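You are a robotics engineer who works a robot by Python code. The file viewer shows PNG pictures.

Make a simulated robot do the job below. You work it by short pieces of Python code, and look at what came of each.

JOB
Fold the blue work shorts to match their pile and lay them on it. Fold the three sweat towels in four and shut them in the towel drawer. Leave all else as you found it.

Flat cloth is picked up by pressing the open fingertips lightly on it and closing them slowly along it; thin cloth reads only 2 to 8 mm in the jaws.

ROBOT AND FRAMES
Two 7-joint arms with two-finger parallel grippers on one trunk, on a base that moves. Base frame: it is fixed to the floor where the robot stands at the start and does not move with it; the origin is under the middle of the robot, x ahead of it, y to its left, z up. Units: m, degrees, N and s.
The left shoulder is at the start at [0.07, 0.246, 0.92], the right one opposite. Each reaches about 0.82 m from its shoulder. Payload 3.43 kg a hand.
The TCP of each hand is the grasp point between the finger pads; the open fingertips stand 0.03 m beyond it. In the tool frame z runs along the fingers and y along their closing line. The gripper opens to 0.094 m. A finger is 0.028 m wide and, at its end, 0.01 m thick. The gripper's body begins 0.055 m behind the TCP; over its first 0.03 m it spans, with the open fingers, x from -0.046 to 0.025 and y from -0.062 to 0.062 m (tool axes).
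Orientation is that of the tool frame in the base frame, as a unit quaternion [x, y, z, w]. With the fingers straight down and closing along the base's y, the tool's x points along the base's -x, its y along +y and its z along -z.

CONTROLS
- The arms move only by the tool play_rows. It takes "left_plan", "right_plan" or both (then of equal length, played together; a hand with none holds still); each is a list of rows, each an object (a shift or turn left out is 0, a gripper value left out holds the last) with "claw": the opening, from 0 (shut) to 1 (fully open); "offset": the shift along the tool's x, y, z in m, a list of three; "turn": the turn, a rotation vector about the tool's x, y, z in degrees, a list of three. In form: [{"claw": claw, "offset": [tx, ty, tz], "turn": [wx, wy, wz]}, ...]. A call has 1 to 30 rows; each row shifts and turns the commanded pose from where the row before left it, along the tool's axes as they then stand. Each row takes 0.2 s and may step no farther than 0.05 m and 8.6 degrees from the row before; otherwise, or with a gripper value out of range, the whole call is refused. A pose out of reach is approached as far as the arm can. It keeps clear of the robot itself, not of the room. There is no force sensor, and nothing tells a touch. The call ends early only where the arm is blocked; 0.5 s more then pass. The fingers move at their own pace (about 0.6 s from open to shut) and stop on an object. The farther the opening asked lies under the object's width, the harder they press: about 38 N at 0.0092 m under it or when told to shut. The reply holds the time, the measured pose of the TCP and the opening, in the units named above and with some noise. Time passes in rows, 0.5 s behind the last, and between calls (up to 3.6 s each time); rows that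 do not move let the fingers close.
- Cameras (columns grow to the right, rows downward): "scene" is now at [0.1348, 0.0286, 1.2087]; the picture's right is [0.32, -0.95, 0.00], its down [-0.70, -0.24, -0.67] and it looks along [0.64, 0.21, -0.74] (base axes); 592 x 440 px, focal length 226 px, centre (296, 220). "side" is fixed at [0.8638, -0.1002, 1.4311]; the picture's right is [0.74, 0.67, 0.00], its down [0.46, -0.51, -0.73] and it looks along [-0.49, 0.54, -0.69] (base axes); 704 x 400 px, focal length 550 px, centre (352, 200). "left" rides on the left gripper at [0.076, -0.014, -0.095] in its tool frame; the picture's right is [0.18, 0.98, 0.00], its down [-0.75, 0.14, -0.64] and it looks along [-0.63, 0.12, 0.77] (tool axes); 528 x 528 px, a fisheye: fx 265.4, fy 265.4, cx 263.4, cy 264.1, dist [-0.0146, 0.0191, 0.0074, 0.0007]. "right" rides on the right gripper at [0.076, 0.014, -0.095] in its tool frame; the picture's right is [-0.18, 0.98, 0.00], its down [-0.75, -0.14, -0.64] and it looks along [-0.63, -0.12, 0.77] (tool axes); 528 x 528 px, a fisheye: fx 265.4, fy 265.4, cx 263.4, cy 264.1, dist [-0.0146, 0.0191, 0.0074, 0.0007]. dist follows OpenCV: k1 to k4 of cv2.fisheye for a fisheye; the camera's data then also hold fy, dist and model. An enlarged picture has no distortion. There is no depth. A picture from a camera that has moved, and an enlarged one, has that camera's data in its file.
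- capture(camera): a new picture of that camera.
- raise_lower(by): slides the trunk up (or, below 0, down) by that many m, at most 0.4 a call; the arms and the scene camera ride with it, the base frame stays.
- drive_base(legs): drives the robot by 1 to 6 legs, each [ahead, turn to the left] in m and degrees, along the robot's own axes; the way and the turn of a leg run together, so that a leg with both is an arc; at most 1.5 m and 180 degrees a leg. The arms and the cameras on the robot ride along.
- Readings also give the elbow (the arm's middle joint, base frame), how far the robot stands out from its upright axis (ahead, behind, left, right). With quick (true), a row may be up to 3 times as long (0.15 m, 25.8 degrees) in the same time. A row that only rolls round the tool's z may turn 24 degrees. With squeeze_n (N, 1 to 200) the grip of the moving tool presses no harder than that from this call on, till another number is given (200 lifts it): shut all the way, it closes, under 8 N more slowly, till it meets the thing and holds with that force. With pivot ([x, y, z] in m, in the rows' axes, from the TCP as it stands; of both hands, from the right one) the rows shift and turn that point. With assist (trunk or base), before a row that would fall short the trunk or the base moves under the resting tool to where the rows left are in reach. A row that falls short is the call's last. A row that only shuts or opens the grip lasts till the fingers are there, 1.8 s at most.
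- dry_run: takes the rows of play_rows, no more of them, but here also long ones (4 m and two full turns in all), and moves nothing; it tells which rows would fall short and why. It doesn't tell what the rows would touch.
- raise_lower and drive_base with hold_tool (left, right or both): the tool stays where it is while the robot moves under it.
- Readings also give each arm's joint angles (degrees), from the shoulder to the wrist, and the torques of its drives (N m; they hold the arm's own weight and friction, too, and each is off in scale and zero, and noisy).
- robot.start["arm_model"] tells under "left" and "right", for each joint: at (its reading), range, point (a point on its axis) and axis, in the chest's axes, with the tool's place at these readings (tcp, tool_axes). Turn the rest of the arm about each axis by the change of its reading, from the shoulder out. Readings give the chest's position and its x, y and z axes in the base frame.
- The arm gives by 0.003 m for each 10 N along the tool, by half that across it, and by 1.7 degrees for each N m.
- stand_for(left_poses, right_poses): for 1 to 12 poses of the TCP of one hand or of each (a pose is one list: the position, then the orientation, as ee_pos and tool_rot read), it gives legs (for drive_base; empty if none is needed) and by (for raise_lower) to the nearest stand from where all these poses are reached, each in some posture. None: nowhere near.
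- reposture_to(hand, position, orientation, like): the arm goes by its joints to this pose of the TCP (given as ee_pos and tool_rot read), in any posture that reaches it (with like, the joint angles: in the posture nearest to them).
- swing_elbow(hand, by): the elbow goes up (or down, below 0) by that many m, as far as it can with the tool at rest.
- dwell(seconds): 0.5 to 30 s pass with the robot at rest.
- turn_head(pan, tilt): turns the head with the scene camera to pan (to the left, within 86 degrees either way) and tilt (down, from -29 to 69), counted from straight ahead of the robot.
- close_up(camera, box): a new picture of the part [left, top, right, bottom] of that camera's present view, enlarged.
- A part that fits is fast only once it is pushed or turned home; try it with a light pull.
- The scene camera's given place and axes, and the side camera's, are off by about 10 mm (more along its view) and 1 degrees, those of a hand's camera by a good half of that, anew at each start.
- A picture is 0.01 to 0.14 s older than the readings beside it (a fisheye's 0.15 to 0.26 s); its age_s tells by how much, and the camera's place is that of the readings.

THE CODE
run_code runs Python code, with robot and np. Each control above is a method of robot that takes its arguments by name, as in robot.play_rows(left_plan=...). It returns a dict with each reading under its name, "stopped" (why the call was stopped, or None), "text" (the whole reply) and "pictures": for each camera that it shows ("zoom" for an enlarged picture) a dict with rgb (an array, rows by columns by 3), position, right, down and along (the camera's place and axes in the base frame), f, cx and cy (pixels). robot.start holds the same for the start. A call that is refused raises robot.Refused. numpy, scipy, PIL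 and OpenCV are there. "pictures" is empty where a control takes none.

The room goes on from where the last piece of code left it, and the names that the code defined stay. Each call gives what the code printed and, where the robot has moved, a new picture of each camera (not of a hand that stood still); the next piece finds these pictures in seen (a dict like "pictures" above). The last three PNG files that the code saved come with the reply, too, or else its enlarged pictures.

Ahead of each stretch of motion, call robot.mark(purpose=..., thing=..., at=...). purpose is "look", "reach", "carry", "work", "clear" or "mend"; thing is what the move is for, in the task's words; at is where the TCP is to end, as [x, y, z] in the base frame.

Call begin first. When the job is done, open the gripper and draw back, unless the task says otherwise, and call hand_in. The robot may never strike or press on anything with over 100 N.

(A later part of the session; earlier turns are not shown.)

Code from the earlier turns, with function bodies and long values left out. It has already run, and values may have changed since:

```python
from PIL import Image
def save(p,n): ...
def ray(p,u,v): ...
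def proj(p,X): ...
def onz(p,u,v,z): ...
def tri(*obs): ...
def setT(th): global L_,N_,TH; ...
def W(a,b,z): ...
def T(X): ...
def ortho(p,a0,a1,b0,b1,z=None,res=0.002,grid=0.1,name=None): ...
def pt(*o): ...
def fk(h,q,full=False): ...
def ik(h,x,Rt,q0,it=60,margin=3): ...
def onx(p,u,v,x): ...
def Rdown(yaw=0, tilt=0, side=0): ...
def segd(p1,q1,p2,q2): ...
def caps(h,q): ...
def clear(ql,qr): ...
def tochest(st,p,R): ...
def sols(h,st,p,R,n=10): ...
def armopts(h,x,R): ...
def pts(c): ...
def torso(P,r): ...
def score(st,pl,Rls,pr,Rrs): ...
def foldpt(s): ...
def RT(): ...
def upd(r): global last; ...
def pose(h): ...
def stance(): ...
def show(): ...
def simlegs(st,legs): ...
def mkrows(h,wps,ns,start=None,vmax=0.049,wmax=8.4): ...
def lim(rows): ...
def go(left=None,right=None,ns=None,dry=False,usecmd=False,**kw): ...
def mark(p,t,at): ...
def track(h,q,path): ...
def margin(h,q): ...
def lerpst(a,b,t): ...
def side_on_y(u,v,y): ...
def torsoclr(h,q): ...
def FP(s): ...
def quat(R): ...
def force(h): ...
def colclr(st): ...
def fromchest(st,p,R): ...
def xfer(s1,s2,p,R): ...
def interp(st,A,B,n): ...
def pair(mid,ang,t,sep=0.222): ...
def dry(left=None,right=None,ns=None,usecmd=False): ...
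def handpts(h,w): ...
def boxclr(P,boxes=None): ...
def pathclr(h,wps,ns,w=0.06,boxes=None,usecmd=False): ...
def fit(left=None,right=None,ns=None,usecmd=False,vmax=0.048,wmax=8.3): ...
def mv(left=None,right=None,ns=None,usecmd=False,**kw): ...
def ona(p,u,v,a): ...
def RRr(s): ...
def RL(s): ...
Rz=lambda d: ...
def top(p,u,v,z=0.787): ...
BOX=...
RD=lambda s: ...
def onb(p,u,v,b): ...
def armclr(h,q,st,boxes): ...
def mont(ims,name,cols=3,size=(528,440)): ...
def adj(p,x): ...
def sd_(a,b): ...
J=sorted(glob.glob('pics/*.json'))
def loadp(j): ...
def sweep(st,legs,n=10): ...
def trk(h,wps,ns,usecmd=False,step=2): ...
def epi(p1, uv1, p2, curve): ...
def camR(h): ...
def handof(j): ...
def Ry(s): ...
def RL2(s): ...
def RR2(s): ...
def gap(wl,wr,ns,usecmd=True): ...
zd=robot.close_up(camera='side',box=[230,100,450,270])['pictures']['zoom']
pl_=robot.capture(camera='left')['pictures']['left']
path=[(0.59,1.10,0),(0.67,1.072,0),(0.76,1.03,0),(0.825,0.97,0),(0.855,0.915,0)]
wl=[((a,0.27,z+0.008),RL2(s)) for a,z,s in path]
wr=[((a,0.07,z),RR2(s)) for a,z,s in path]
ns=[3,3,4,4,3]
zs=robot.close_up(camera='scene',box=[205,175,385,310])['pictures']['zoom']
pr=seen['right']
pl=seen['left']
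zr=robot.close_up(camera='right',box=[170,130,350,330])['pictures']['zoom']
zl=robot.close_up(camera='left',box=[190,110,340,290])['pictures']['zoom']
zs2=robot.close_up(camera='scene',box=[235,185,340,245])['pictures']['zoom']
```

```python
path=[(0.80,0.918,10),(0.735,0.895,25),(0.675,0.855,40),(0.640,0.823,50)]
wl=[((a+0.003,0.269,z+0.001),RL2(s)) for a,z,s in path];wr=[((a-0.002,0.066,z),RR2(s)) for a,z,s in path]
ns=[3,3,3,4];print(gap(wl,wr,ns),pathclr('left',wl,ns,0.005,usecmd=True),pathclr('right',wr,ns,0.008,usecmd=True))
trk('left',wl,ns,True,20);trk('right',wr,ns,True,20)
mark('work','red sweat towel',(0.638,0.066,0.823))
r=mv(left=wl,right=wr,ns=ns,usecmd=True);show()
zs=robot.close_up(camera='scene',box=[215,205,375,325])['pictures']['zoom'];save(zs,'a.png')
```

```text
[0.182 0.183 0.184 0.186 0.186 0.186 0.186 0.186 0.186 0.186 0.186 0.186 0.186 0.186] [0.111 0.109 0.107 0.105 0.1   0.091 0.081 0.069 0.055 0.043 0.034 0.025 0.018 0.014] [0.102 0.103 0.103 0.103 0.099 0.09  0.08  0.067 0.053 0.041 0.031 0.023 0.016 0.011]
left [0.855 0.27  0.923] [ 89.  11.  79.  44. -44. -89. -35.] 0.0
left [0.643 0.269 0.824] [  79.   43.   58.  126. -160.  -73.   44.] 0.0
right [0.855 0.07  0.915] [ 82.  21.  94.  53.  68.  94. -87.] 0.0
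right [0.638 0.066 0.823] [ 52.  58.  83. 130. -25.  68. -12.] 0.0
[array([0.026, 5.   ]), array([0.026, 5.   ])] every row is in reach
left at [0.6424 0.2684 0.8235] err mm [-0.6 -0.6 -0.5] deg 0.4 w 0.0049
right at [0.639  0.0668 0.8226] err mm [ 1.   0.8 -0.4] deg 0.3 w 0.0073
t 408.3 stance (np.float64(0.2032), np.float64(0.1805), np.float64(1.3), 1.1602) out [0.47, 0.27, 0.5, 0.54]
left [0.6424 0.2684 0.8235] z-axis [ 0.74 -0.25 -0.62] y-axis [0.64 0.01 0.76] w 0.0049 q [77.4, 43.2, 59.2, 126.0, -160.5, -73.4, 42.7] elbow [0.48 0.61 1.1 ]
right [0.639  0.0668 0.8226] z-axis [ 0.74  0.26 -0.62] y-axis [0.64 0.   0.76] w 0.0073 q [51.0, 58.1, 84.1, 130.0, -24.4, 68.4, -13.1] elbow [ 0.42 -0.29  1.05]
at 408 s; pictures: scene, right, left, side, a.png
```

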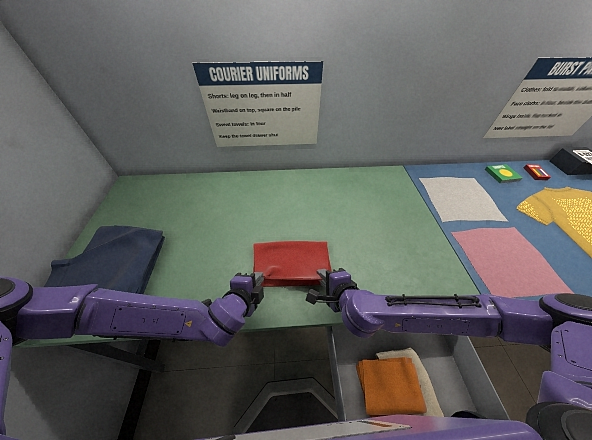

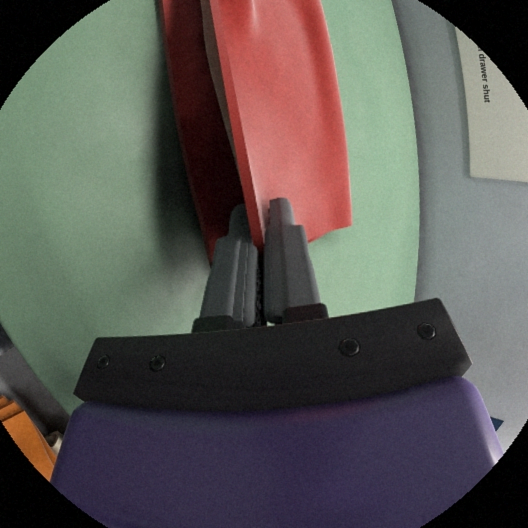

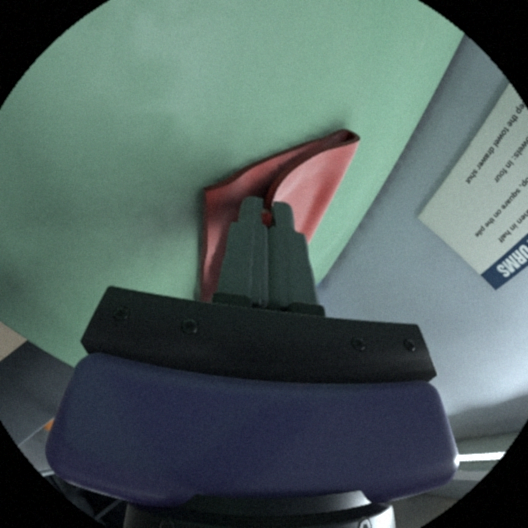

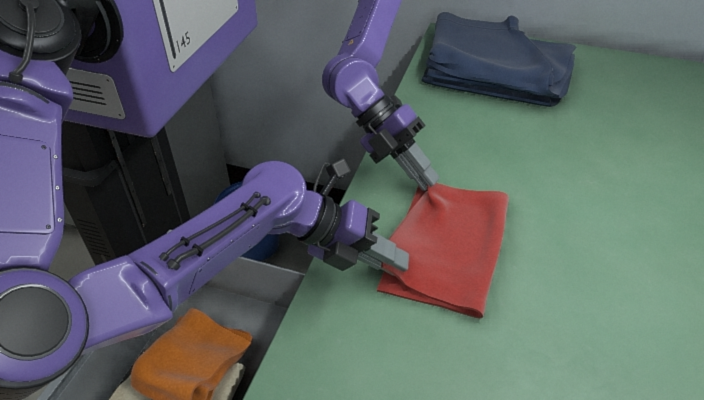

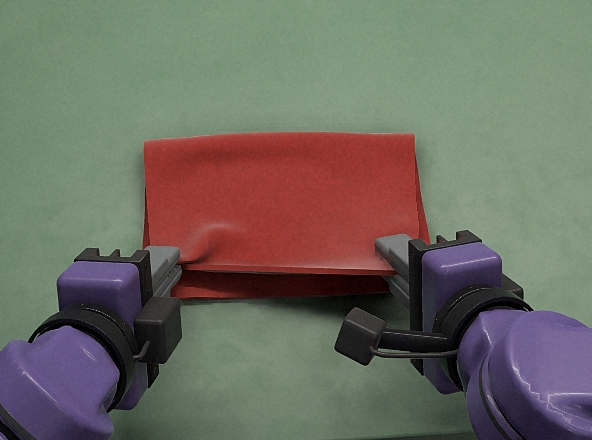

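```python
pr=seen['right'];pl=seen['left'];pd_=seen['side']
print('L laid',T(onz(pl,204,188,0.784)),'fold L',T(onz(pl,355,135,0.79)),'fold R',T(onz(pr,351,224,0.795)))
print('laid edge',[T(onz(zs,u,v,0.784)).round(3) for u,v in[(185,298),(280,297),(385,292)]],[T(onz(pr,u,v,0.784)).round(3) for u,v in[(161,5),(180,150),(208,260)]])
top=[(206,0),(214,50),(229,120),(240,180),(253,245)]
for uv in [(190,270),(240,273),(300,274),(380,275)]: print('top',epi(zs,uv,pr,top))
```

```text
L laid [0.6397 0.2866 0.784 ] fold L [0.7928 0.2835 0.79  ] fold R [0.7846 0.0341 0.795 ]
laid edge [array([0.635, 0.253, 0.784]), array([0.631, 0.174, 0.784]), array([0.63 , 0.086, 0.784])] [array([0.636, 0.211, 0.784]), array([0.631, 0.125, 0.784]), array([0.631, 0.063, 0.784])]
top (array([0.685, 0.249, 0.752]), 0.0096)
top (array([0.649, 0.205, 0.802]), 0.0027)
top (array([0.631, 0.157, 0.825]), 0.0001)
top (array([0.621, 0.095, 0.836]), 0.0001)
at 408 s; pictures: none, as the robot has not moved
```

```python
wl=[((0.639,0.271,0.825),RL2(50),0.28),((0.630,0.305,0.830),RL2(48)),((0.628,0.37,0.875),RL2(32)),((0.63,0.45,0.95),RL2(15)),((0.63,0.50,0.99),Ry(5)@Rdown(-90,25))]
wr=[((0.638,0.064,0.826),RR2(50),0.28),((0.634,0.018,0.830),RR2(48)),((0.64,-0.005,0.885),Ry(32)@Rdown(-108,-10)),((0.685,0.09,0.915),Ry(12)@Rdown(-145,-4),0.6),((0.712,0.160,0.885),Rdown(-179),0.85)]
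ns=fit(wl,wr,[2,3,3,5,5],True);print(ns)
print(pathclr('left',wl,ns,0.027,usecmd=True),pathclr('right',wr,ns,0.027,usecmd=True))
trk('left',wl,ns,True,6);trk('right',wr,ns,True,4)
mark('clear','red sweat towel',(0.712,0.16,0.885))
r=mv(left=wl,right=wr,ns=ns,usecmd=True);show()
zs=robot.close_up(camera='side',box=[340,150,560,340])['pictures']['zoom'];save(zs,'a.png')
```

```text
[2, 3, 4, 6, 5]
[0.005 0.005 0.006 0.007 0.009 0.011 0.017 0.028 0.042 0.055 0.068 0.081 0.095 0.108 0.121 0.133 0.143 0.153 0.162 0.17  0.175] [0.004 0.005 0.007 0.008 0.009 0.011 0.019 0.035 0.052 0.065 0.072 0.08  0.087 0.093 0.097 0.1   0.098 0.093 0.085 0.079 0.075]
left [0.643 0.269 0.824] [  78.   43.   59.  126. -160.  -73.   42.] 0.0
left [0.629 0.32  0.836] [  88.   54.   51.  133. -156.  -63.   36.] 0.0
left [0.629 0.413 0.914] [123.  74.  40. 134. -97. -55. -15.] 0.0
left [0.63  0.485 0.978] [134.  85.  44. 122. -53. -79. -38.] 0.0
left [0.63 0.5  0.99] [134.  85.  44. 117. -43. -85. -41.] 0.0
right [0.638 0.066 0.823] [ 51.  58.  84. 130. -24.  68. -13.] 0.0
right [0.635 0.033 0.828] [ 52.  66.  84. 133. -20.  62. -12.] 0.0
right [ 0.638 -0.003  0.873] [ 60.  73.  90. 138.   7.  67. -14.] 0.0
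right [0.66  0.031 0.906] [ 68.  59.  97. 130.  23.  91.  -6.] 0.0
right [0.691 0.106 0.912] [ 71.  36. 100. 109.  29. 108.   9.] 0.0
right [0.712 0.16  0.885] [ 68.  20. 103.  87.  31. 115.  26.] 0.0
[array([0.022, 4.   ]), array([0.023, 7.494])] every row is in reach
left at [0.6302 0.4993 0.99  ] err mm [ 0.2 -0.7 -0. ] deg 0.3 w 0.0267
right at [0.7123 0.1598 0.8847] err mm [ 0.3 -0.2 -0.3] deg 0.4 w 0.0802
t 412.8 stance (np.float64(0.2032), np.float64(0.1805), np.float64(1.3), 1.1601) out [0.61, 0.27, 0.6, 0.39]
left [0.6302 0.4993 0.99  ] z-axis [ 0.07 -0.42 -0.9 ] y-axis [1.   0.   0.08] w 0.0267 q [125.6, 85.6, 53.5, 117.0, -42.9, -86.1, -40.3] elbow [0.31 0.72 1.17]
right [0.7123 0.1598 0.8847] z-axis [-0.   -0.01 -1.  ] y-axis [ 0.01 -1.    0.01] w 0.0802 q [68.7, 20.2, 102.7, 86.8, 31.5, 115.1, 26.0] elbow [ 0.55 -0.13  1.06]
at 413 s; pictures: scene, right, left, side, a.png
```

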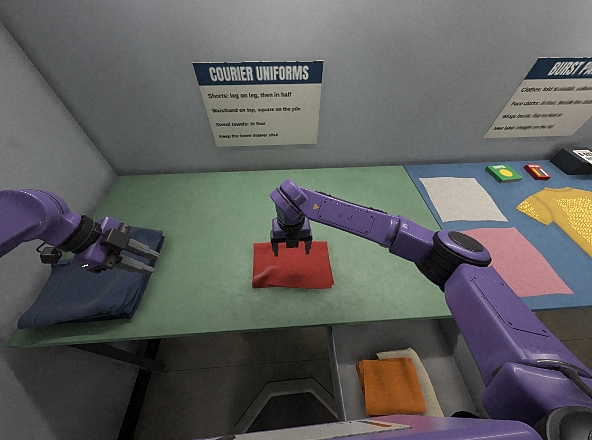

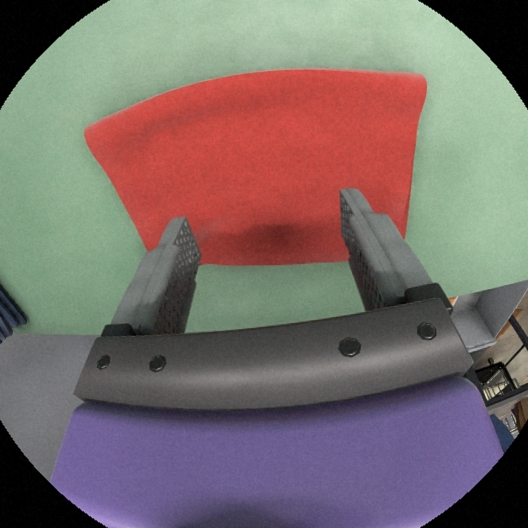

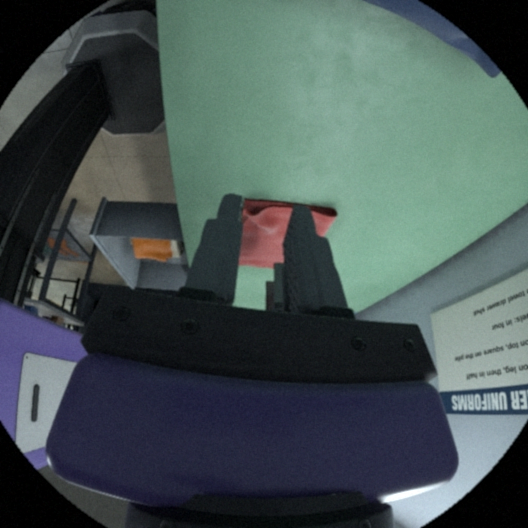

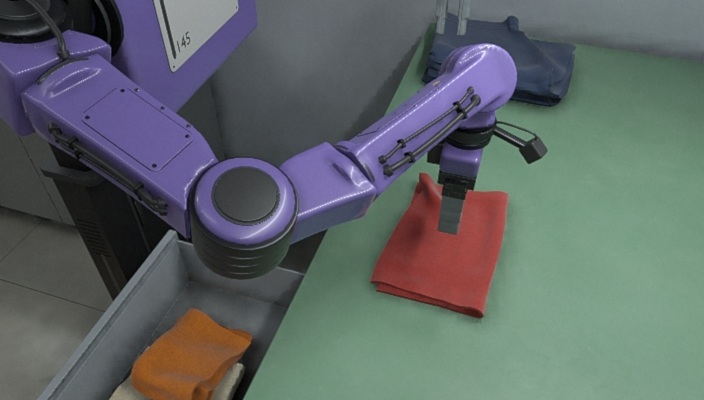

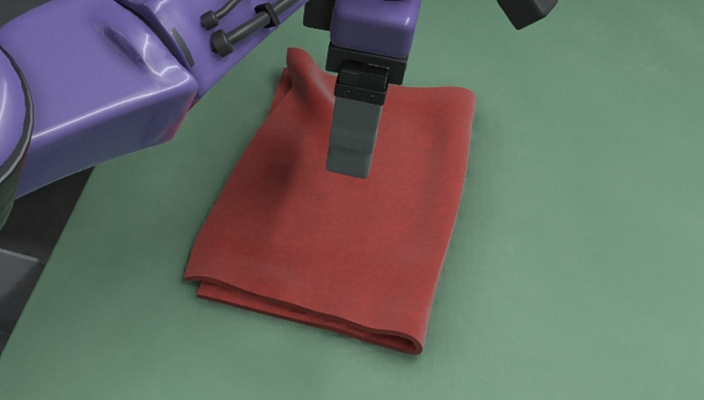

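```python
pr=seen['right']
o1=ortho(pr,0.58,0.84,0.0,0.33,z=0.788,res=0.0006,grid=0.05)
sc_=robot.close_up(camera='scene',box=[235,215,350,305])['pictures']['zoom']
o2=ortho(sc_,0.58,0.84,0.0,0.33,z=0.788,res=0.0006,grid=0.05)
Image.fromarray(np.hstack([o1,o2])).save('a.png')
sdw=robot.close_up(camera='scene',box=[320,315,500,440])['pictures']['zoom'];save(sdw,'b.png')
ldw=robot.close_up(camera='left',box=[225,170,345,280])['pictures']['zoom']
sdd=robot.close_up(camera='side',box=[60,260,300,400])['pictures']['zoom']
mont([ldw,sdd],'c.png',cols=2,size=(704,528))
```

```text
at 413 s; pictures: a.png, b.png, c.png
```

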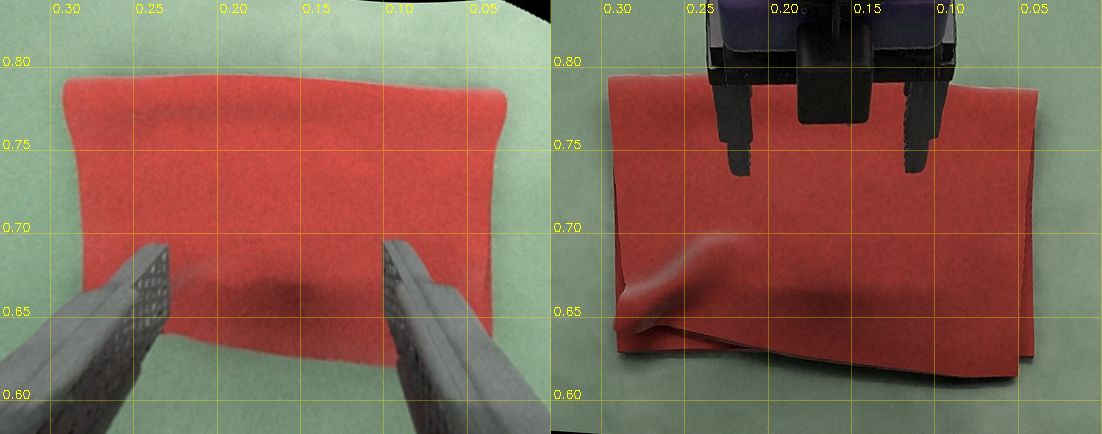

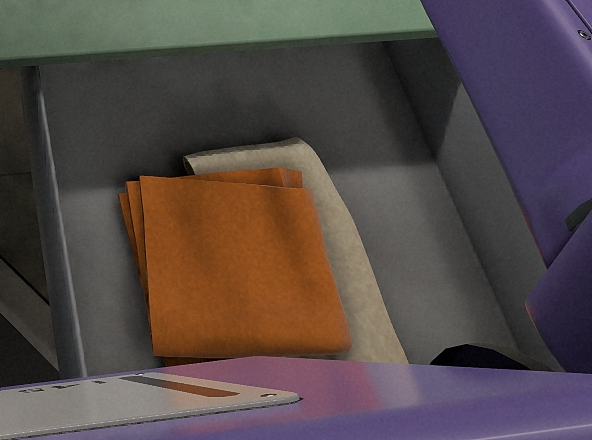

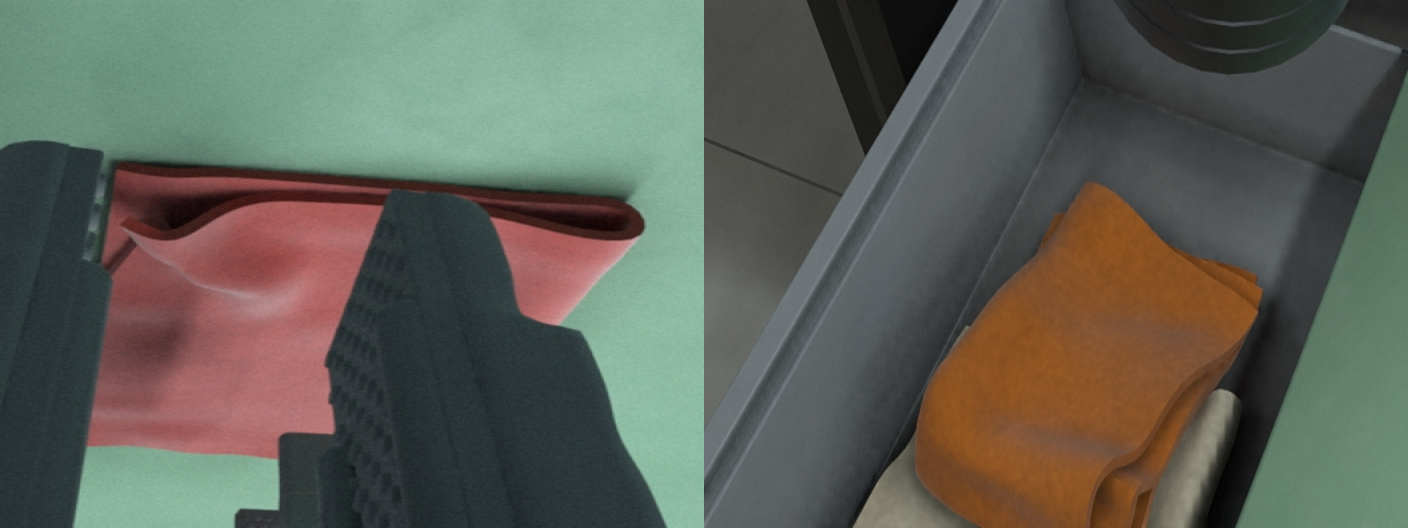

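```python
k=400/528
for nm,a,b in [('orange back-left top',(141,176),(554,312*k)),('orange front-left',(153,355),(386,183*k)),('orange back-right top',(310,189),(396,470*k)),('orange lowest back-left',(119,194),(553,272*k)),('beige back-left',(185,157),(528,392*k))]:
    print(nm,pt((sdw,*a),(sdd,*b)))
ld=robot.close_up(camera='left',box=[85,195,215,305])['pictures']['zoom'];save(ld,'a.png')
```

```text
orange back-left top (array([ 0.4402, -0.0319,  0.6561]), [0.0013, 0.0013])
orange front-left (array([ 0.3187, -0.0077,  0.6632]), [0.0, 0.0])
orange back-right top (array([ 0.4174, -0.1515,  0.7176]), [0.0027, 0.0027])
orange lowest back-left (array([ 0.4283, -0.0103,  0.6495]), [0.0015, 0.0015])
beige back-left (array([ 0.4493, -0.0744,  0.6661]), [0.0035, 0.0035])
at 413 s; pictures: a.png
```

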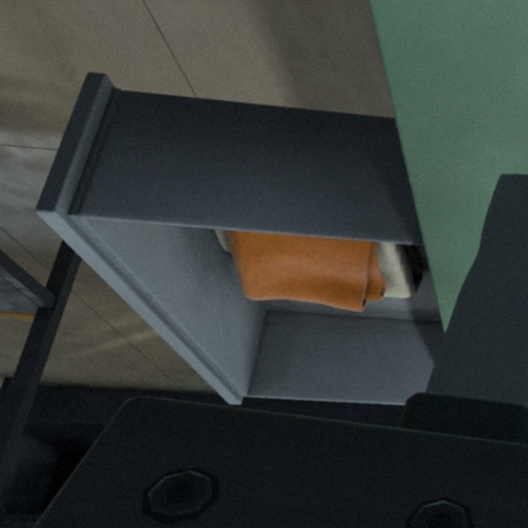

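```python
print('beige right edge',[T(onz(sdw,u,v,0.652)).round(3) for u,v in[(310,143),(350,225),(408,362)]])
print('orange right edge',[T(onz(sdw,u,v,0.70)).round(3) for u,v in[(312,192),(351,345)]])
print('floor/right wall',[T(onz(sdw,u,v,0.632)).round(3) for u,v in[(437,160),(520,340)]],'wall top',[T(onz(sdw,u,v,0.743)).round(3) for u,v in[(40,100),(82,365)]])
L=[j for j in J if (255<=int(j[5:8])<=271 or 351<=int(j[5:8])<=371) and ('zoom' in j or 'right' in j)];print(L)
mont([loadp(j) for j in L[:20]],'a.png',cols=5,size=(400,400))
```

```text
beige right edge [array([ 0.458, -0.198,  0.652]), array([ 0.393, -0.207,  0.652]), array([ 0.301, -0.214,  0.652])]
orange right edge [array([ 0.415, -0.162,  0.7  ]), array([ 0.316, -0.152,  0.7  ])]
floor/right wall [array([ 0.439, -0.322,  0.632]), array([ 0.307, -0.324,  0.632])] wall top [array([0.491, 0.064, 0.743]), array([0.319, 0.063, 0.743])]
['pics/256_zoom.json', 'pics/257_zoom.json', 'pics/258_right.json', 'pics/259_zoom.json', 'pics/260_zoom.json', 'pics/263_zoom.json', 'pics/264_zoom.json', 'pics/265_right.json', 'pics/270_zoom.json', 'pics/271_zoom.json', 'pics/351_right.json', 'pics/355_zoom.json', 'pics/356_zoom.json', 'pics/357_right.json', 'pics/360_zoom.json', 'pics/361_zoom.json', 'pics/362_right.json', 'pics/367_zoom.json', 'pics/368_zoom.json', 'pics/369_right.json']
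at 413 s; pictures: a.png
```

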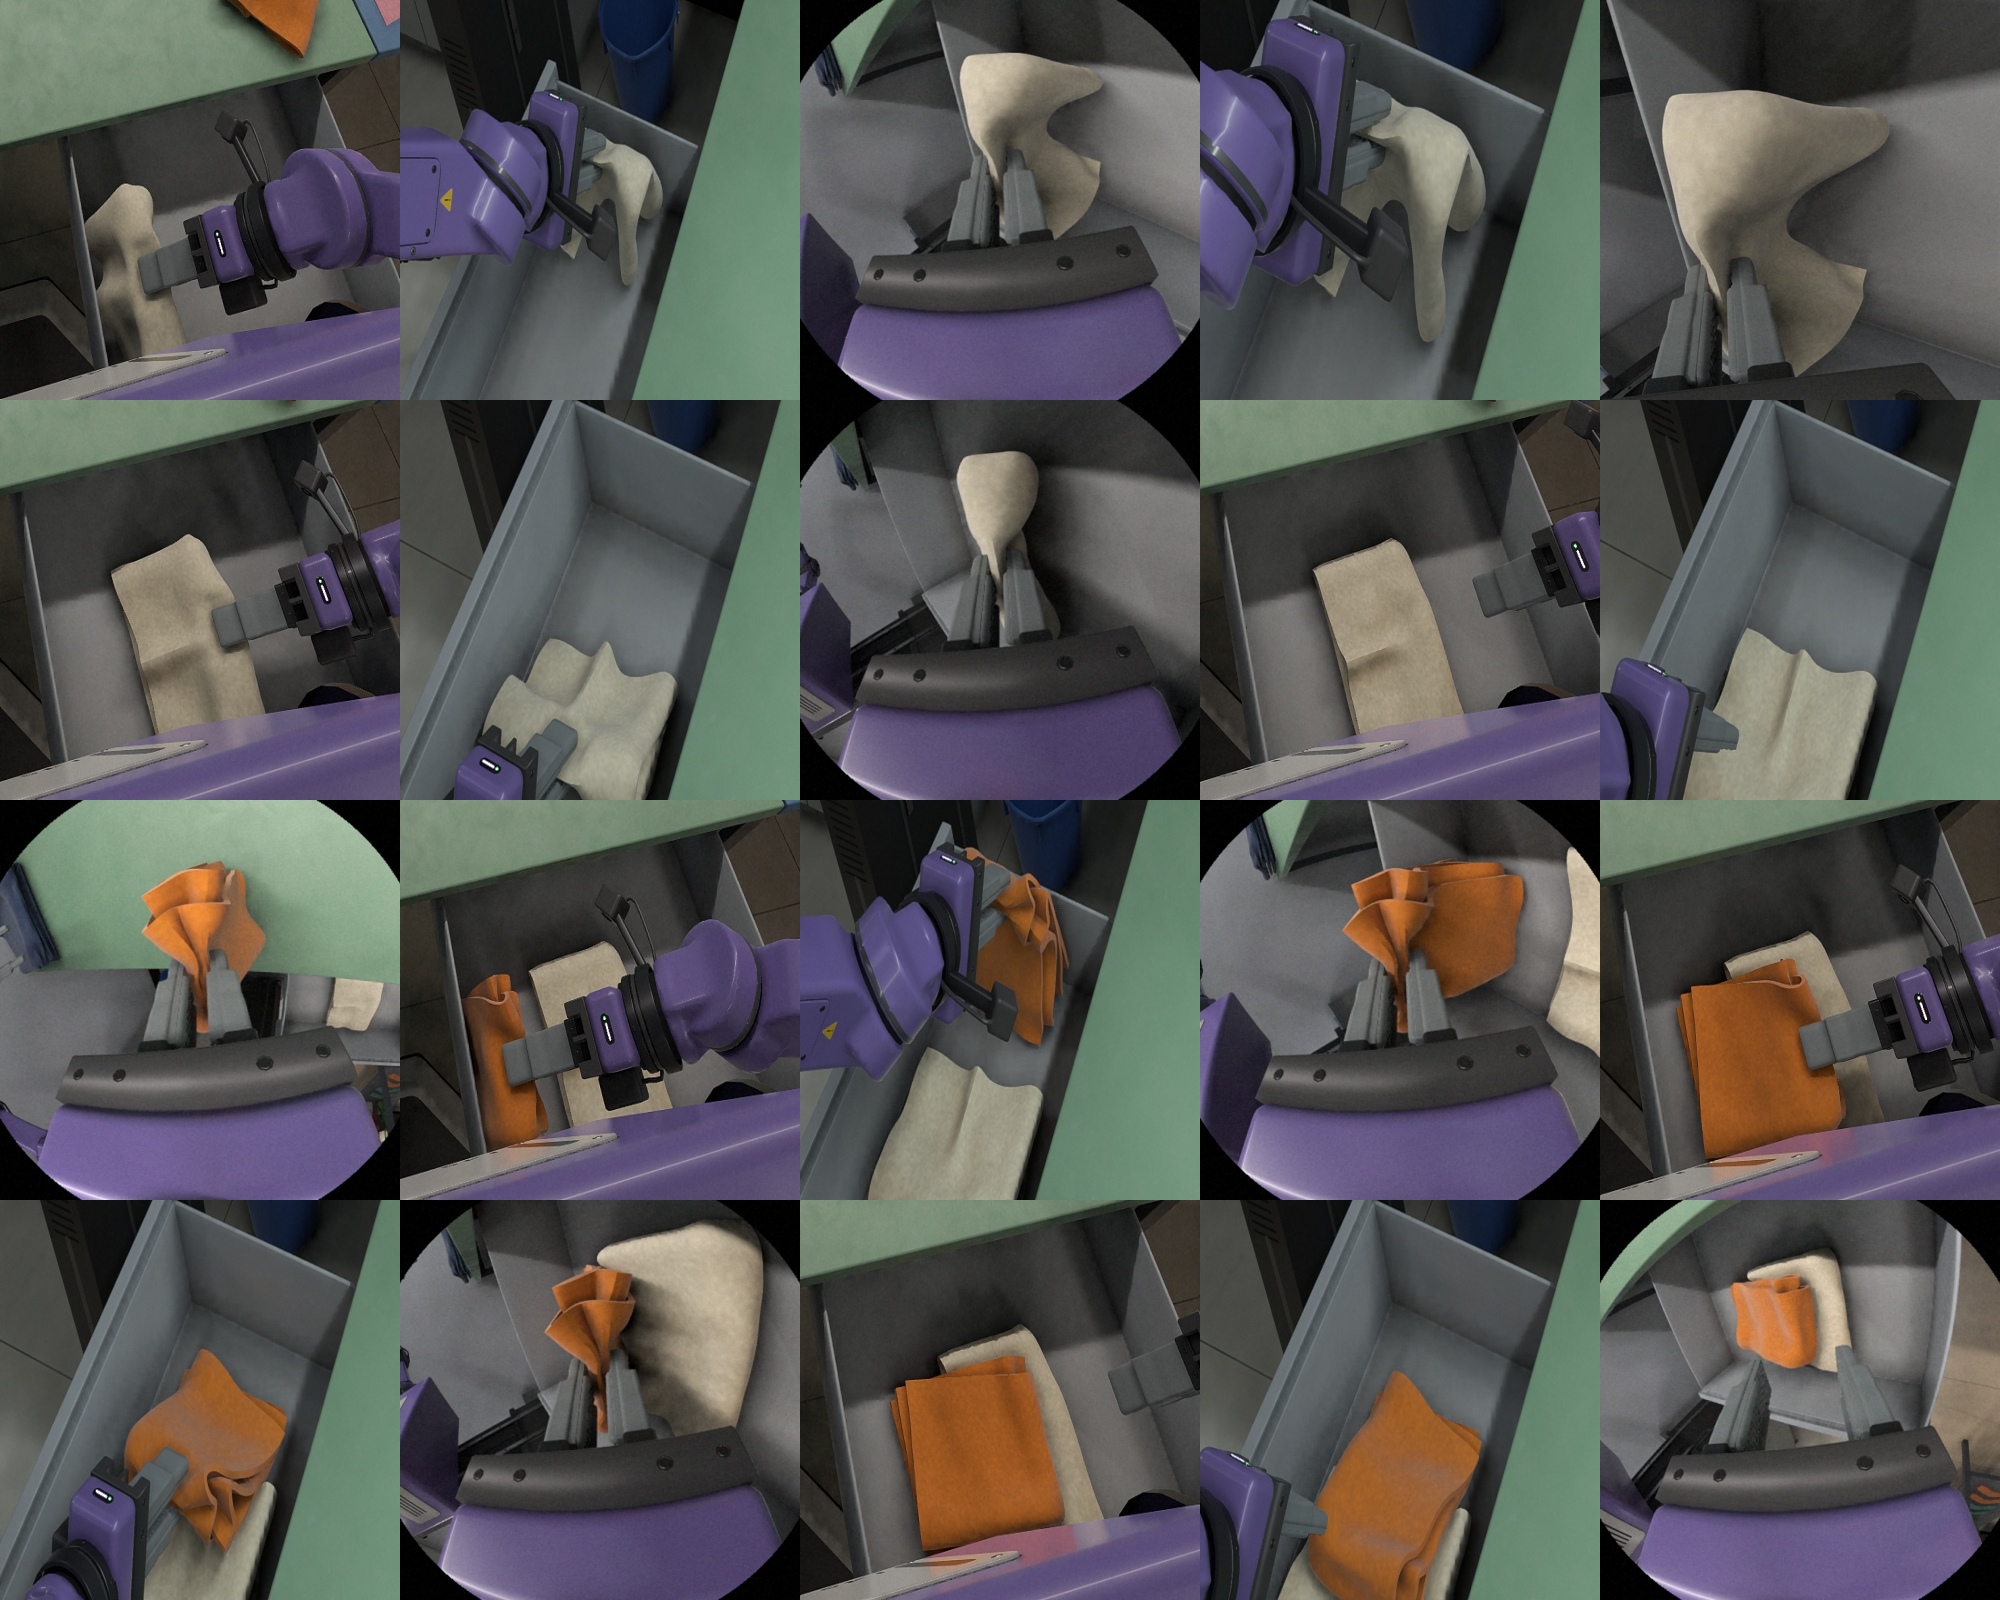

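```python
c=(0.709,0.161)
wr=[((*c,0.835),Rdown(-179),0.77),((*c,0.8145),),((*c,0.8145),None,0.0),((*c,0.8145),),((0.70,0.158,0.87),RD(4)),((0.64,0.125,0.955),RD(20))]
mark('work','red sweat towel',(0.64,0.125,0.955))
r=mv(right=wr,ns=[3,2,9,2,4,5],usecmd=True,squeeze_n=20);show()
zd=robot.close_up(camera='side',box=[300,70,540,300])['pictures']['zoom'];save(zd,'a.png')
zs=robot.close_up(camera='scene',box=[235,200,375,320])['pictures']['zoom'];save(zs,'b.png')
```

```text
[array([0.027, 3.2  ])] every row is in reach
right at [0.6408 0.125  0.9548] err mm [ 0.8  0.  -0.2] deg 0.6 w 0.0084
t 420.9 stance (np.float64(0.2032), np.float64(0.1805), np.float64(1.3), 1.1613) out [0.54, 0.27, 0.6, 0.49]
left [0.6297 0.5004 0.9892] z-axis [ 0.07 -0.42 -0.9 ] y-axis [1.   0.   0.08] w 0.0267 q [125.5, 85.8, 53.4, 117.0, -43.1, -86.0, -40.4] elbow [0.31 0.72 1.17]
right [0.6408 0.125  0.9548] z-axis [ 0.    0.33 -0.94] y-axis [-0.   -0.94 -0.33] w 0.0084 q [55.8, 39.5, 121.9, 116.1, 41.7, 109.4, 33.4] elbow [ 0.49 -0.22  1.04]
at 422 s; pictures: scene, right, side, a.png, b.png
```

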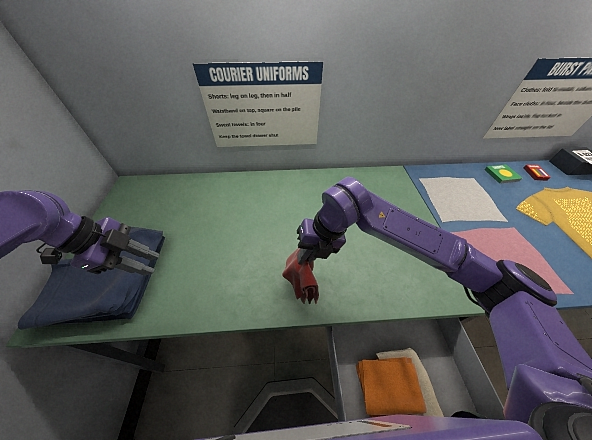

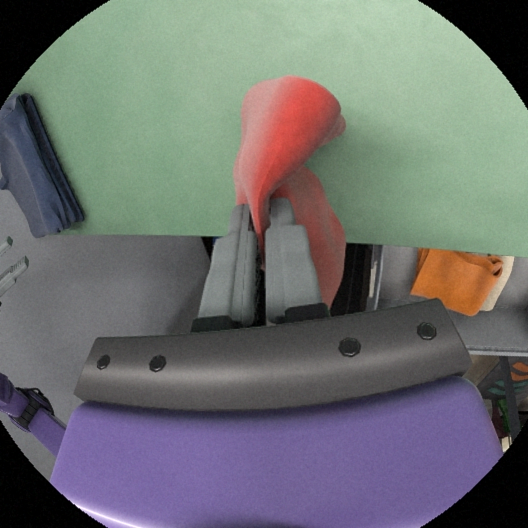

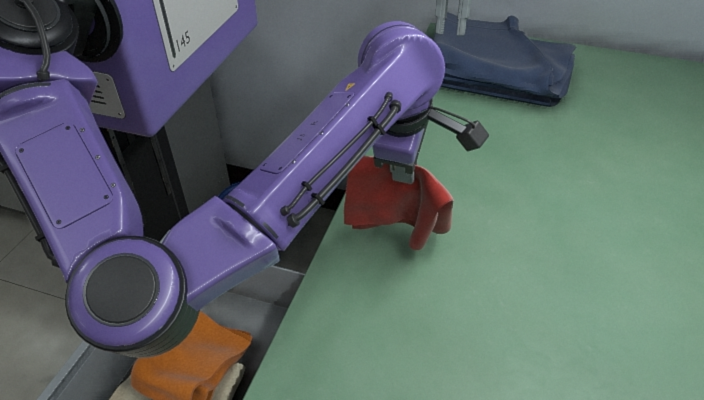

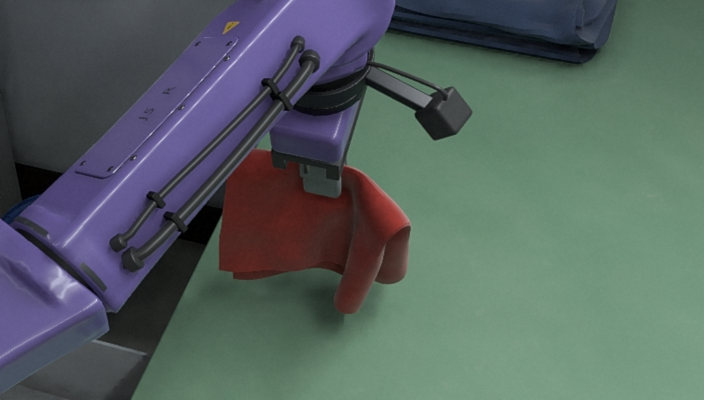

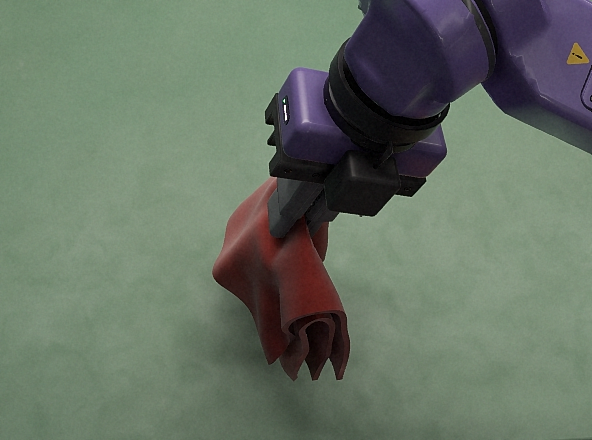

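```python
print('lowest',pt((zd,345,313),(seen['right'],343,128)),'near corner',pt((zd,220,270),(zs,338,380)))
w1=[((0.52,-0.04,0.955),RD(38)),((0.42,-0.12,0.925),RD(48)),((0.392,-0.09,0.85),RD(50)),((0.386,-0.05,0.815),RD(52))]
w2=[((0.385,-0.07,0.792),RD(52)),((0.385,-0.13,0.776),RD(52)),((0.385,-0.19,0.767),RD(45)),((0.385,-0.235,0.750),RD(28)),((0.385,-0.255,0.727),RD(11)),((0.385,-0.262,0.706),RD(0))]
n1=fit(None,w1,[6,5,4,3],True);n2=[2,3,3,3,3,3];print(n1)
print(pathclr('right',w1+w2,n1+n2,0.01,usecmd=True))
print(boxclr(handpts('right',0.04)@RD(0).T+np.array((0.385,-0.262,0.706))),BOX)
trk('right',w1+w2,n1+n2,True,3);dry(None,w1,n1,True)
```

```text
lowest (array([0.6682, 0.0987, 0.8208]), [0.0009, 0.0009]) near corner (array([0.5545, 0.106 , 0.8308]), [0.0019, 0.0019])
[6, 5, 4, 3]
[0.142 0.142 0.141 0.141 0.142 0.142 0.142 0.141 0.139 0.138 0.139 0.139 0.133 0.125 0.118 0.1   0.087 0.076 0.065 0.054 0.045 0.039 0.035 0.032
 0.033 0.034 0.034 0.031 0.025 0.026 0.026 0.026 0.026 0.022 0.019 0.018]
0.014000000000000012 [((0.513, -1.8, 0.755), (1.2, 0.91, 0.78)), ((0.255, -0.337, 0.62), (0.278, 0.08, 0.748)), ((0.278, -0.33, 0.62), (0.69, -0.314, 0.743)), ((0.278, 0.057, 0.62), (0.69, 0.072, 0.743)), ((0.278, -0.33, 0.615), (0.69, 0.07, 0.632))]
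right [0.64  0.125 0.955] [ 56.  40. 122. 116.  42. 109.  33.] 0.0
right [0.587 0.047 0.955] [ 35.  62. 140. 132.  58.  95.  30.] 0.0001
right [ 0.52  -0.04   0.955] [ 28. 105. 135. 140. 110.  58.   6.] 0.007
right [ 0.453 -0.101  0.942] [ 37. 123. 110. 140. 131.  59. -32.] 0.0131
right [ 0.41  -0.117  0.911] [ 38. 127.  95. 140. 134.  58. -47.] 0.0057
right [ 0.392 -0.09   0.85 ] [ 35. 117.  86. 139. 134.  43. -47.] 0.0
right [ 0.386 -0.05   0.815] [ 34. 106.  82. 137. 135.  32. -44.] 0.0
right [ 0.385 -0.087  0.785] [ 36. 104.  77. 128. 140.  38. -56.] 0.0
right [ 0.385 -0.151  0.773] [ 37. 106.  77. 119. 141.  47. -64.] 0.0
right [ 0.385 -0.207  0.762] [ 35. 109.  80. 117. 134.  44. -58.] 0.0
right [ 0.385 -0.244  0.743] [ 24. 110.  89. 120. 115.  29. -32.] 0.0
right [ 0.385 -0.258  0.719] [  9. 107. 101. 123.  63.  23.  24.] 0.0001
right [ 0.385 -0.262  0.706] [ 12. 104.  98. 124.  39.  32.  42.] 0.0
[array([0.04, 3.  ])] every row is in reach
at 423 s; pictures: scene, side
```

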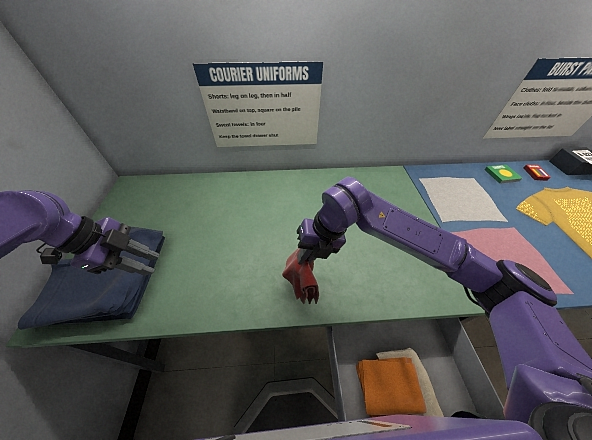

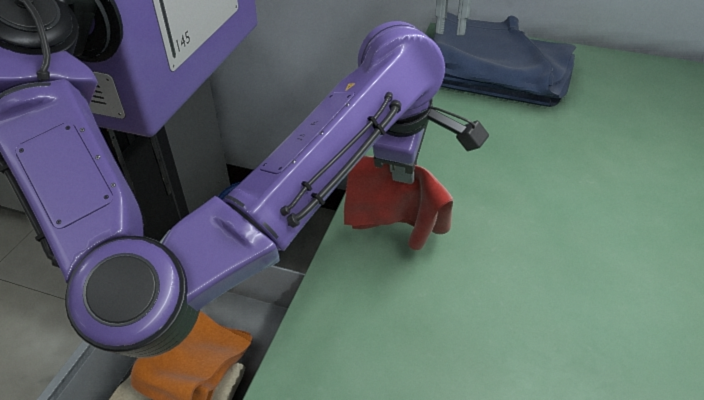

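```python
w1=[((0.525,-0.055,0.955),RD(38)),((0.42,-0.14,0.93),RD(48)),((0.393,-0.098,0.862),RD(50)),((0.386,-0.04,0.825),RD(52))]
mark('carry','red sweat towel',(0.385,-0.262,0.706))
r=mv(right=w1,ns=[7,5,4,4],usecmd=True);show()
zd=robot.close_up(camera='side',box=[60,210,320,400])['pictures']['zoom'];save(zd,'a.png')
zs=robot.close_up(camera='scene',box=[310,305,500,440])['pictures']['zoom'];save(zs,'b.png')
```

```text
[array([0.036, 2.571])] every row is in reach
right at [ 0.3863 -0.0395  0.8246] err mm [ 0.3  0.5 -0.4] deg 0.1 w 0.0081
t 427.3 stance (np.float64(0.2032), np.float64(0.1805), np.float64(1.3), 1.1606) out [0.48, 0.27, 0.6, 0.6]
left [0.6298 0.5003 0.9893] z-axis [ 0.08 -0.42 -0.91] y-axis [1.   0.   0.08] w 0.0267 q [125.6, 85.8, 53.5, 117.1, -43.1, -86.1, -40.3] elbow [0.31 0.72 1.17]
right [ 0.3863 -0.0395  0.8246] z-axis [-0.    0.79 -0.62] y-axis [ 0.   -0.62 -0.79] w 0.0081 q [48.8, 107.8, 69.0, 139.7, 123.2, 34.4, -34.6] elbow [ 0.23 -0.35  1.19]
at 428 s; pictures: scene, right, side, a.png, b.png
```

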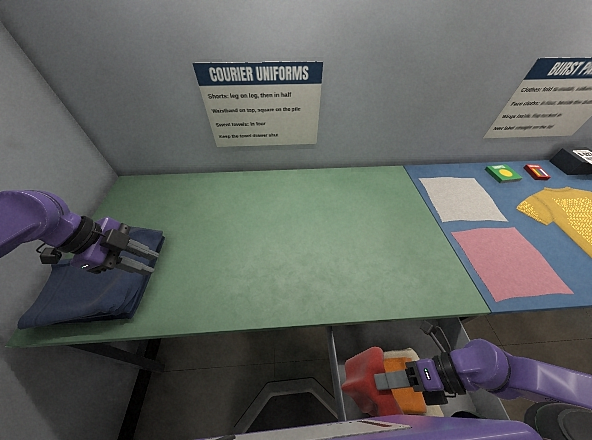

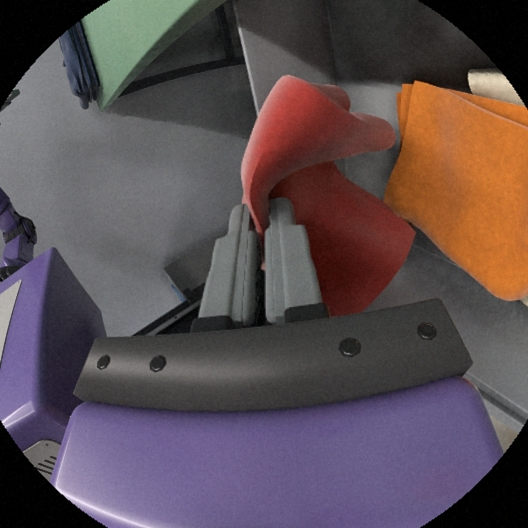

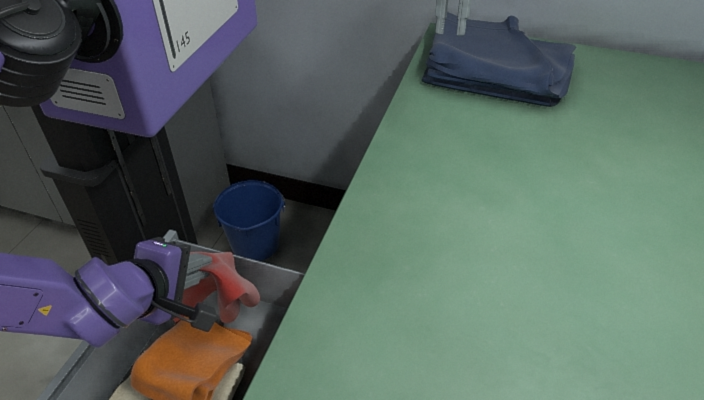

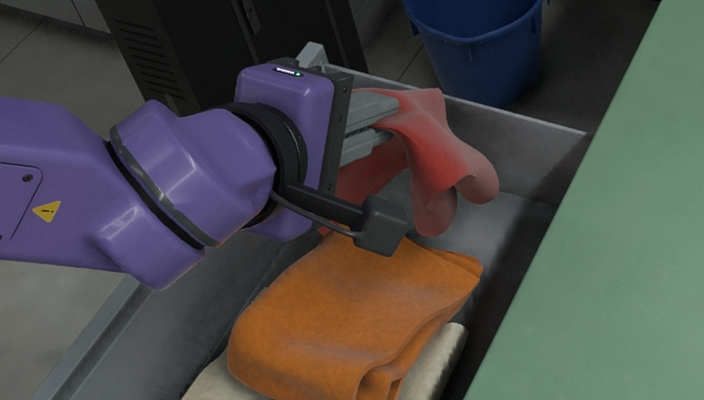

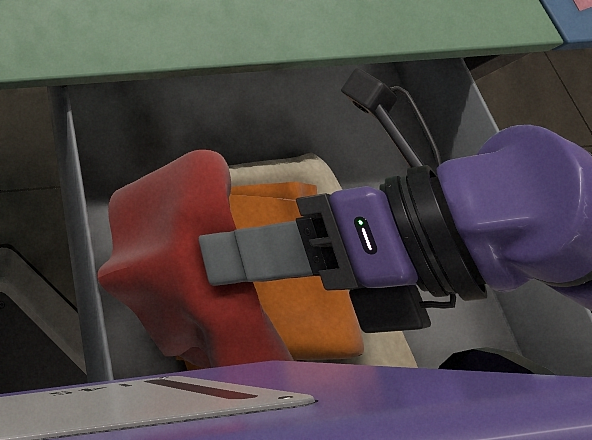

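```python
pr=seen['right'];print(pt((pr,415,233),(zd,322,235)),pt((pr,392,135),(zd,432,233)))
w2=[((0.386,-0.07,0.810),RD(53)),((0.386,-0.115,0.788),RD(53)),((0.386,-0.165,0.772),RD(50)),((0.386,-0.205,0.764),RD(42))]
n2=[2,3,3,3];print(pathclr('right',w2,n2,0.01,usecmd=True))
r=mv(right=w2,ns=n2,usecmd=True);show()
zd=robot.close_up(camera='side',box=[60,240,320,400])['pictures']['zoom'];save(zd,'a.png')
zs=robot.close_up(camera='scene',box=[320,305,510,440])['pictures']['zoom'];save(zs,'b.png')
```

```text
(array([ 0.3168, -0.0473,  0.6701]), [0.0059, 0.0059]) (array([ 0.43  , -0.0624,  0.7533]), [0.001, 0.001])
[0.074 0.067 0.059 0.052 0.045 0.04  0.036 0.033 0.031 0.032 0.033 0.031]
[array([0.019, 2.667])] every row is in reach
right at [ 0.3859 -0.2049  0.7644] err mm [-0.1  0.1  0.4] deg 0.1 w 0.0081
t 430.8 stance (np.float64(0.2032), np.float64(0.1805), np.float64(1.3), 1.1607) out [0.48, 0.27, 0.6, 0.6]
left [0.6295 0.5    0.9893] z-axis [ 0.08 -0.42 -0.91] y-axis [1.   0.   0.08] w 0.0267 q [125.5, 85.8, 53.4, 117.0, -43.1, -86.0, -40.4] elbow [0.31 0.72 1.17]
right [ 0.3859 -0.2049  0.7644] z-axis [ 0.    0.67 -0.74] y-axis [-0.   -0.74 -0.67] w 0.0081 q [51.5, 110.1, 66.4, 115.5, 127.1, 50.8, -57.1] elbow [ 0.22 -0.35  1.2 ]
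at 431 s; pictures: scene, right, side, a.png, b.png
```

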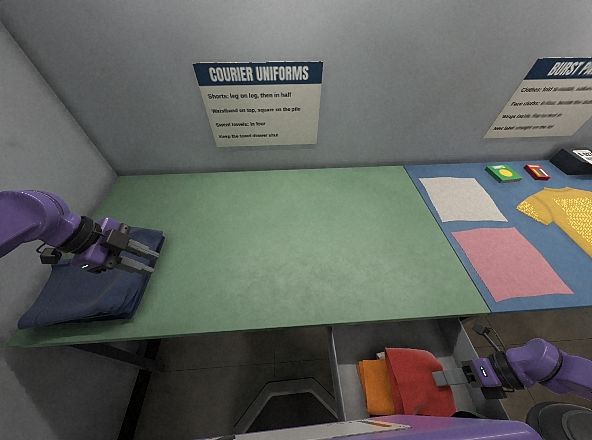

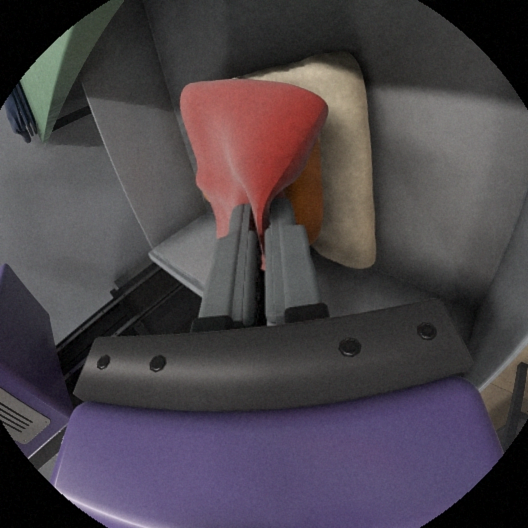

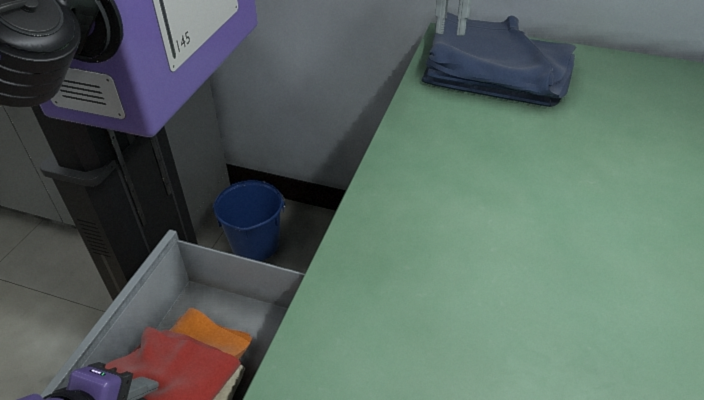

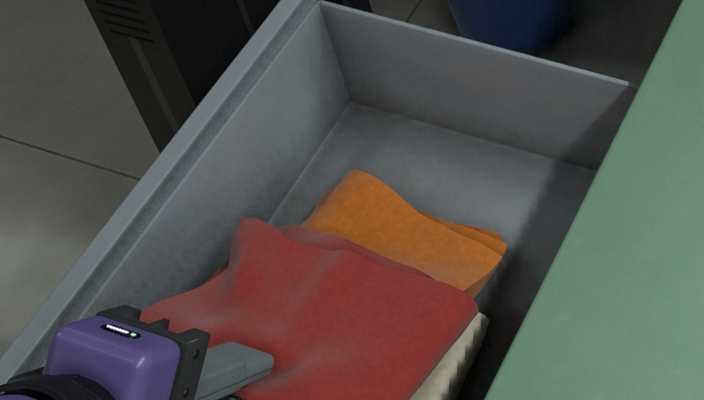

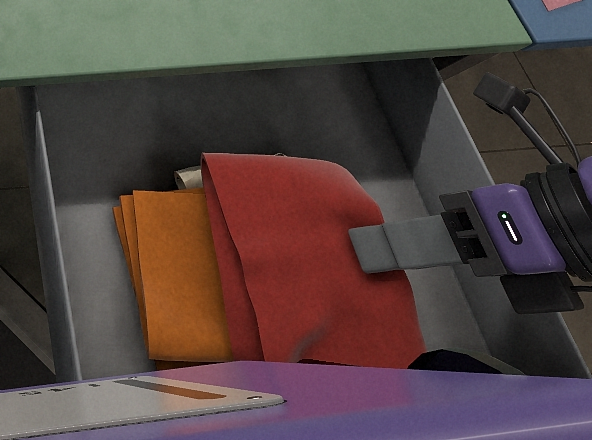

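```python
w3=[((0.386,-0.236,0.750),RD(29)),((0.386,-0.256,0.729),RD(15)),((0.386,-0.264,0.708),RD(6))]
n3=[3,3,3];print(pathclr('right',w3,n3,0.01,usecmd=True),boxclr(handpts('right',0.036)@RD(6).T+np.array((0.386,-0.264,0.708))))
trk('right',w3,n3,True,2)
r=mv(right=w3,ns=n3,usecmd=True);show()
zd=robot.close_up(camera='side',box=[60,240,320,400])['pictures']['zoom'];save(zd,'a.png')
zs=robot.close_up(camera='scene',box=[320,305,510,440])['pictures']['zoom'];save(zs,'b.png')
```

```text
[0.031 0.027 0.024 0.024 0.024 0.024 0.023 0.019 0.015 0.013] 0.012821605194564979
right [ 0.386 -0.205  0.764] [ 52. 110.  67. 115. 127.  51. -57.] 0.0
right [ 0.386 -0.226  0.756] [ 48. 111.  70. 117. 119.  44. -47.] 0.0
right [ 0.386 -0.244  0.744] [ 43. 111.  74. 119. 109.  36. -33.] 0.0001
right [ 0.386 -0.256  0.729] [ 36. 109.  79. 121.  89.  30. -10.] 0.0
right [ 0.386 -0.262  0.713] [ 33. 106.  80. 121.  69.  28.  10.] 0.0002
right [ 0.386 -0.264  0.708] [ 33. 105.  80. 121.  59.  30.  19.] 0.0001
[array([0.013, 4.667])] every row is in reach
right at [ 0.3861 -0.2647  0.7079] err mm [ 0.1 -0.7 -0.1] deg 0.4 w 0.0078
t 433.8 stance (np.float64(0.2032), np.float64(0.1805), np.float64(1.3), 1.1609) out [0.48, 0.27, 0.6, 0.59]
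left [0.6296 0.5001 0.9894] z-axis [ 0.08 -0.42 -0.91] y-axis [1.   0.   0.08] w 0.0267 q [125.5, 85.8, 53.4, 117.1, -43.1, -86.0, -40.4] elbow [0.31 0.72 1.17]
right [ 0.3861 -0.2647  0.7079] z-axis [-0.01  0.11 -0.99] y-axis [-0.   -0.99 -0.11] w 0.0078 q [34.8, 105.4, 78.4, 121.1, 59.7, 30.1, 18.0] elbow [ 0.25 -0.35  1.2 ]
at 434 s; pictures: scene, right, side, a.png, b.png
```

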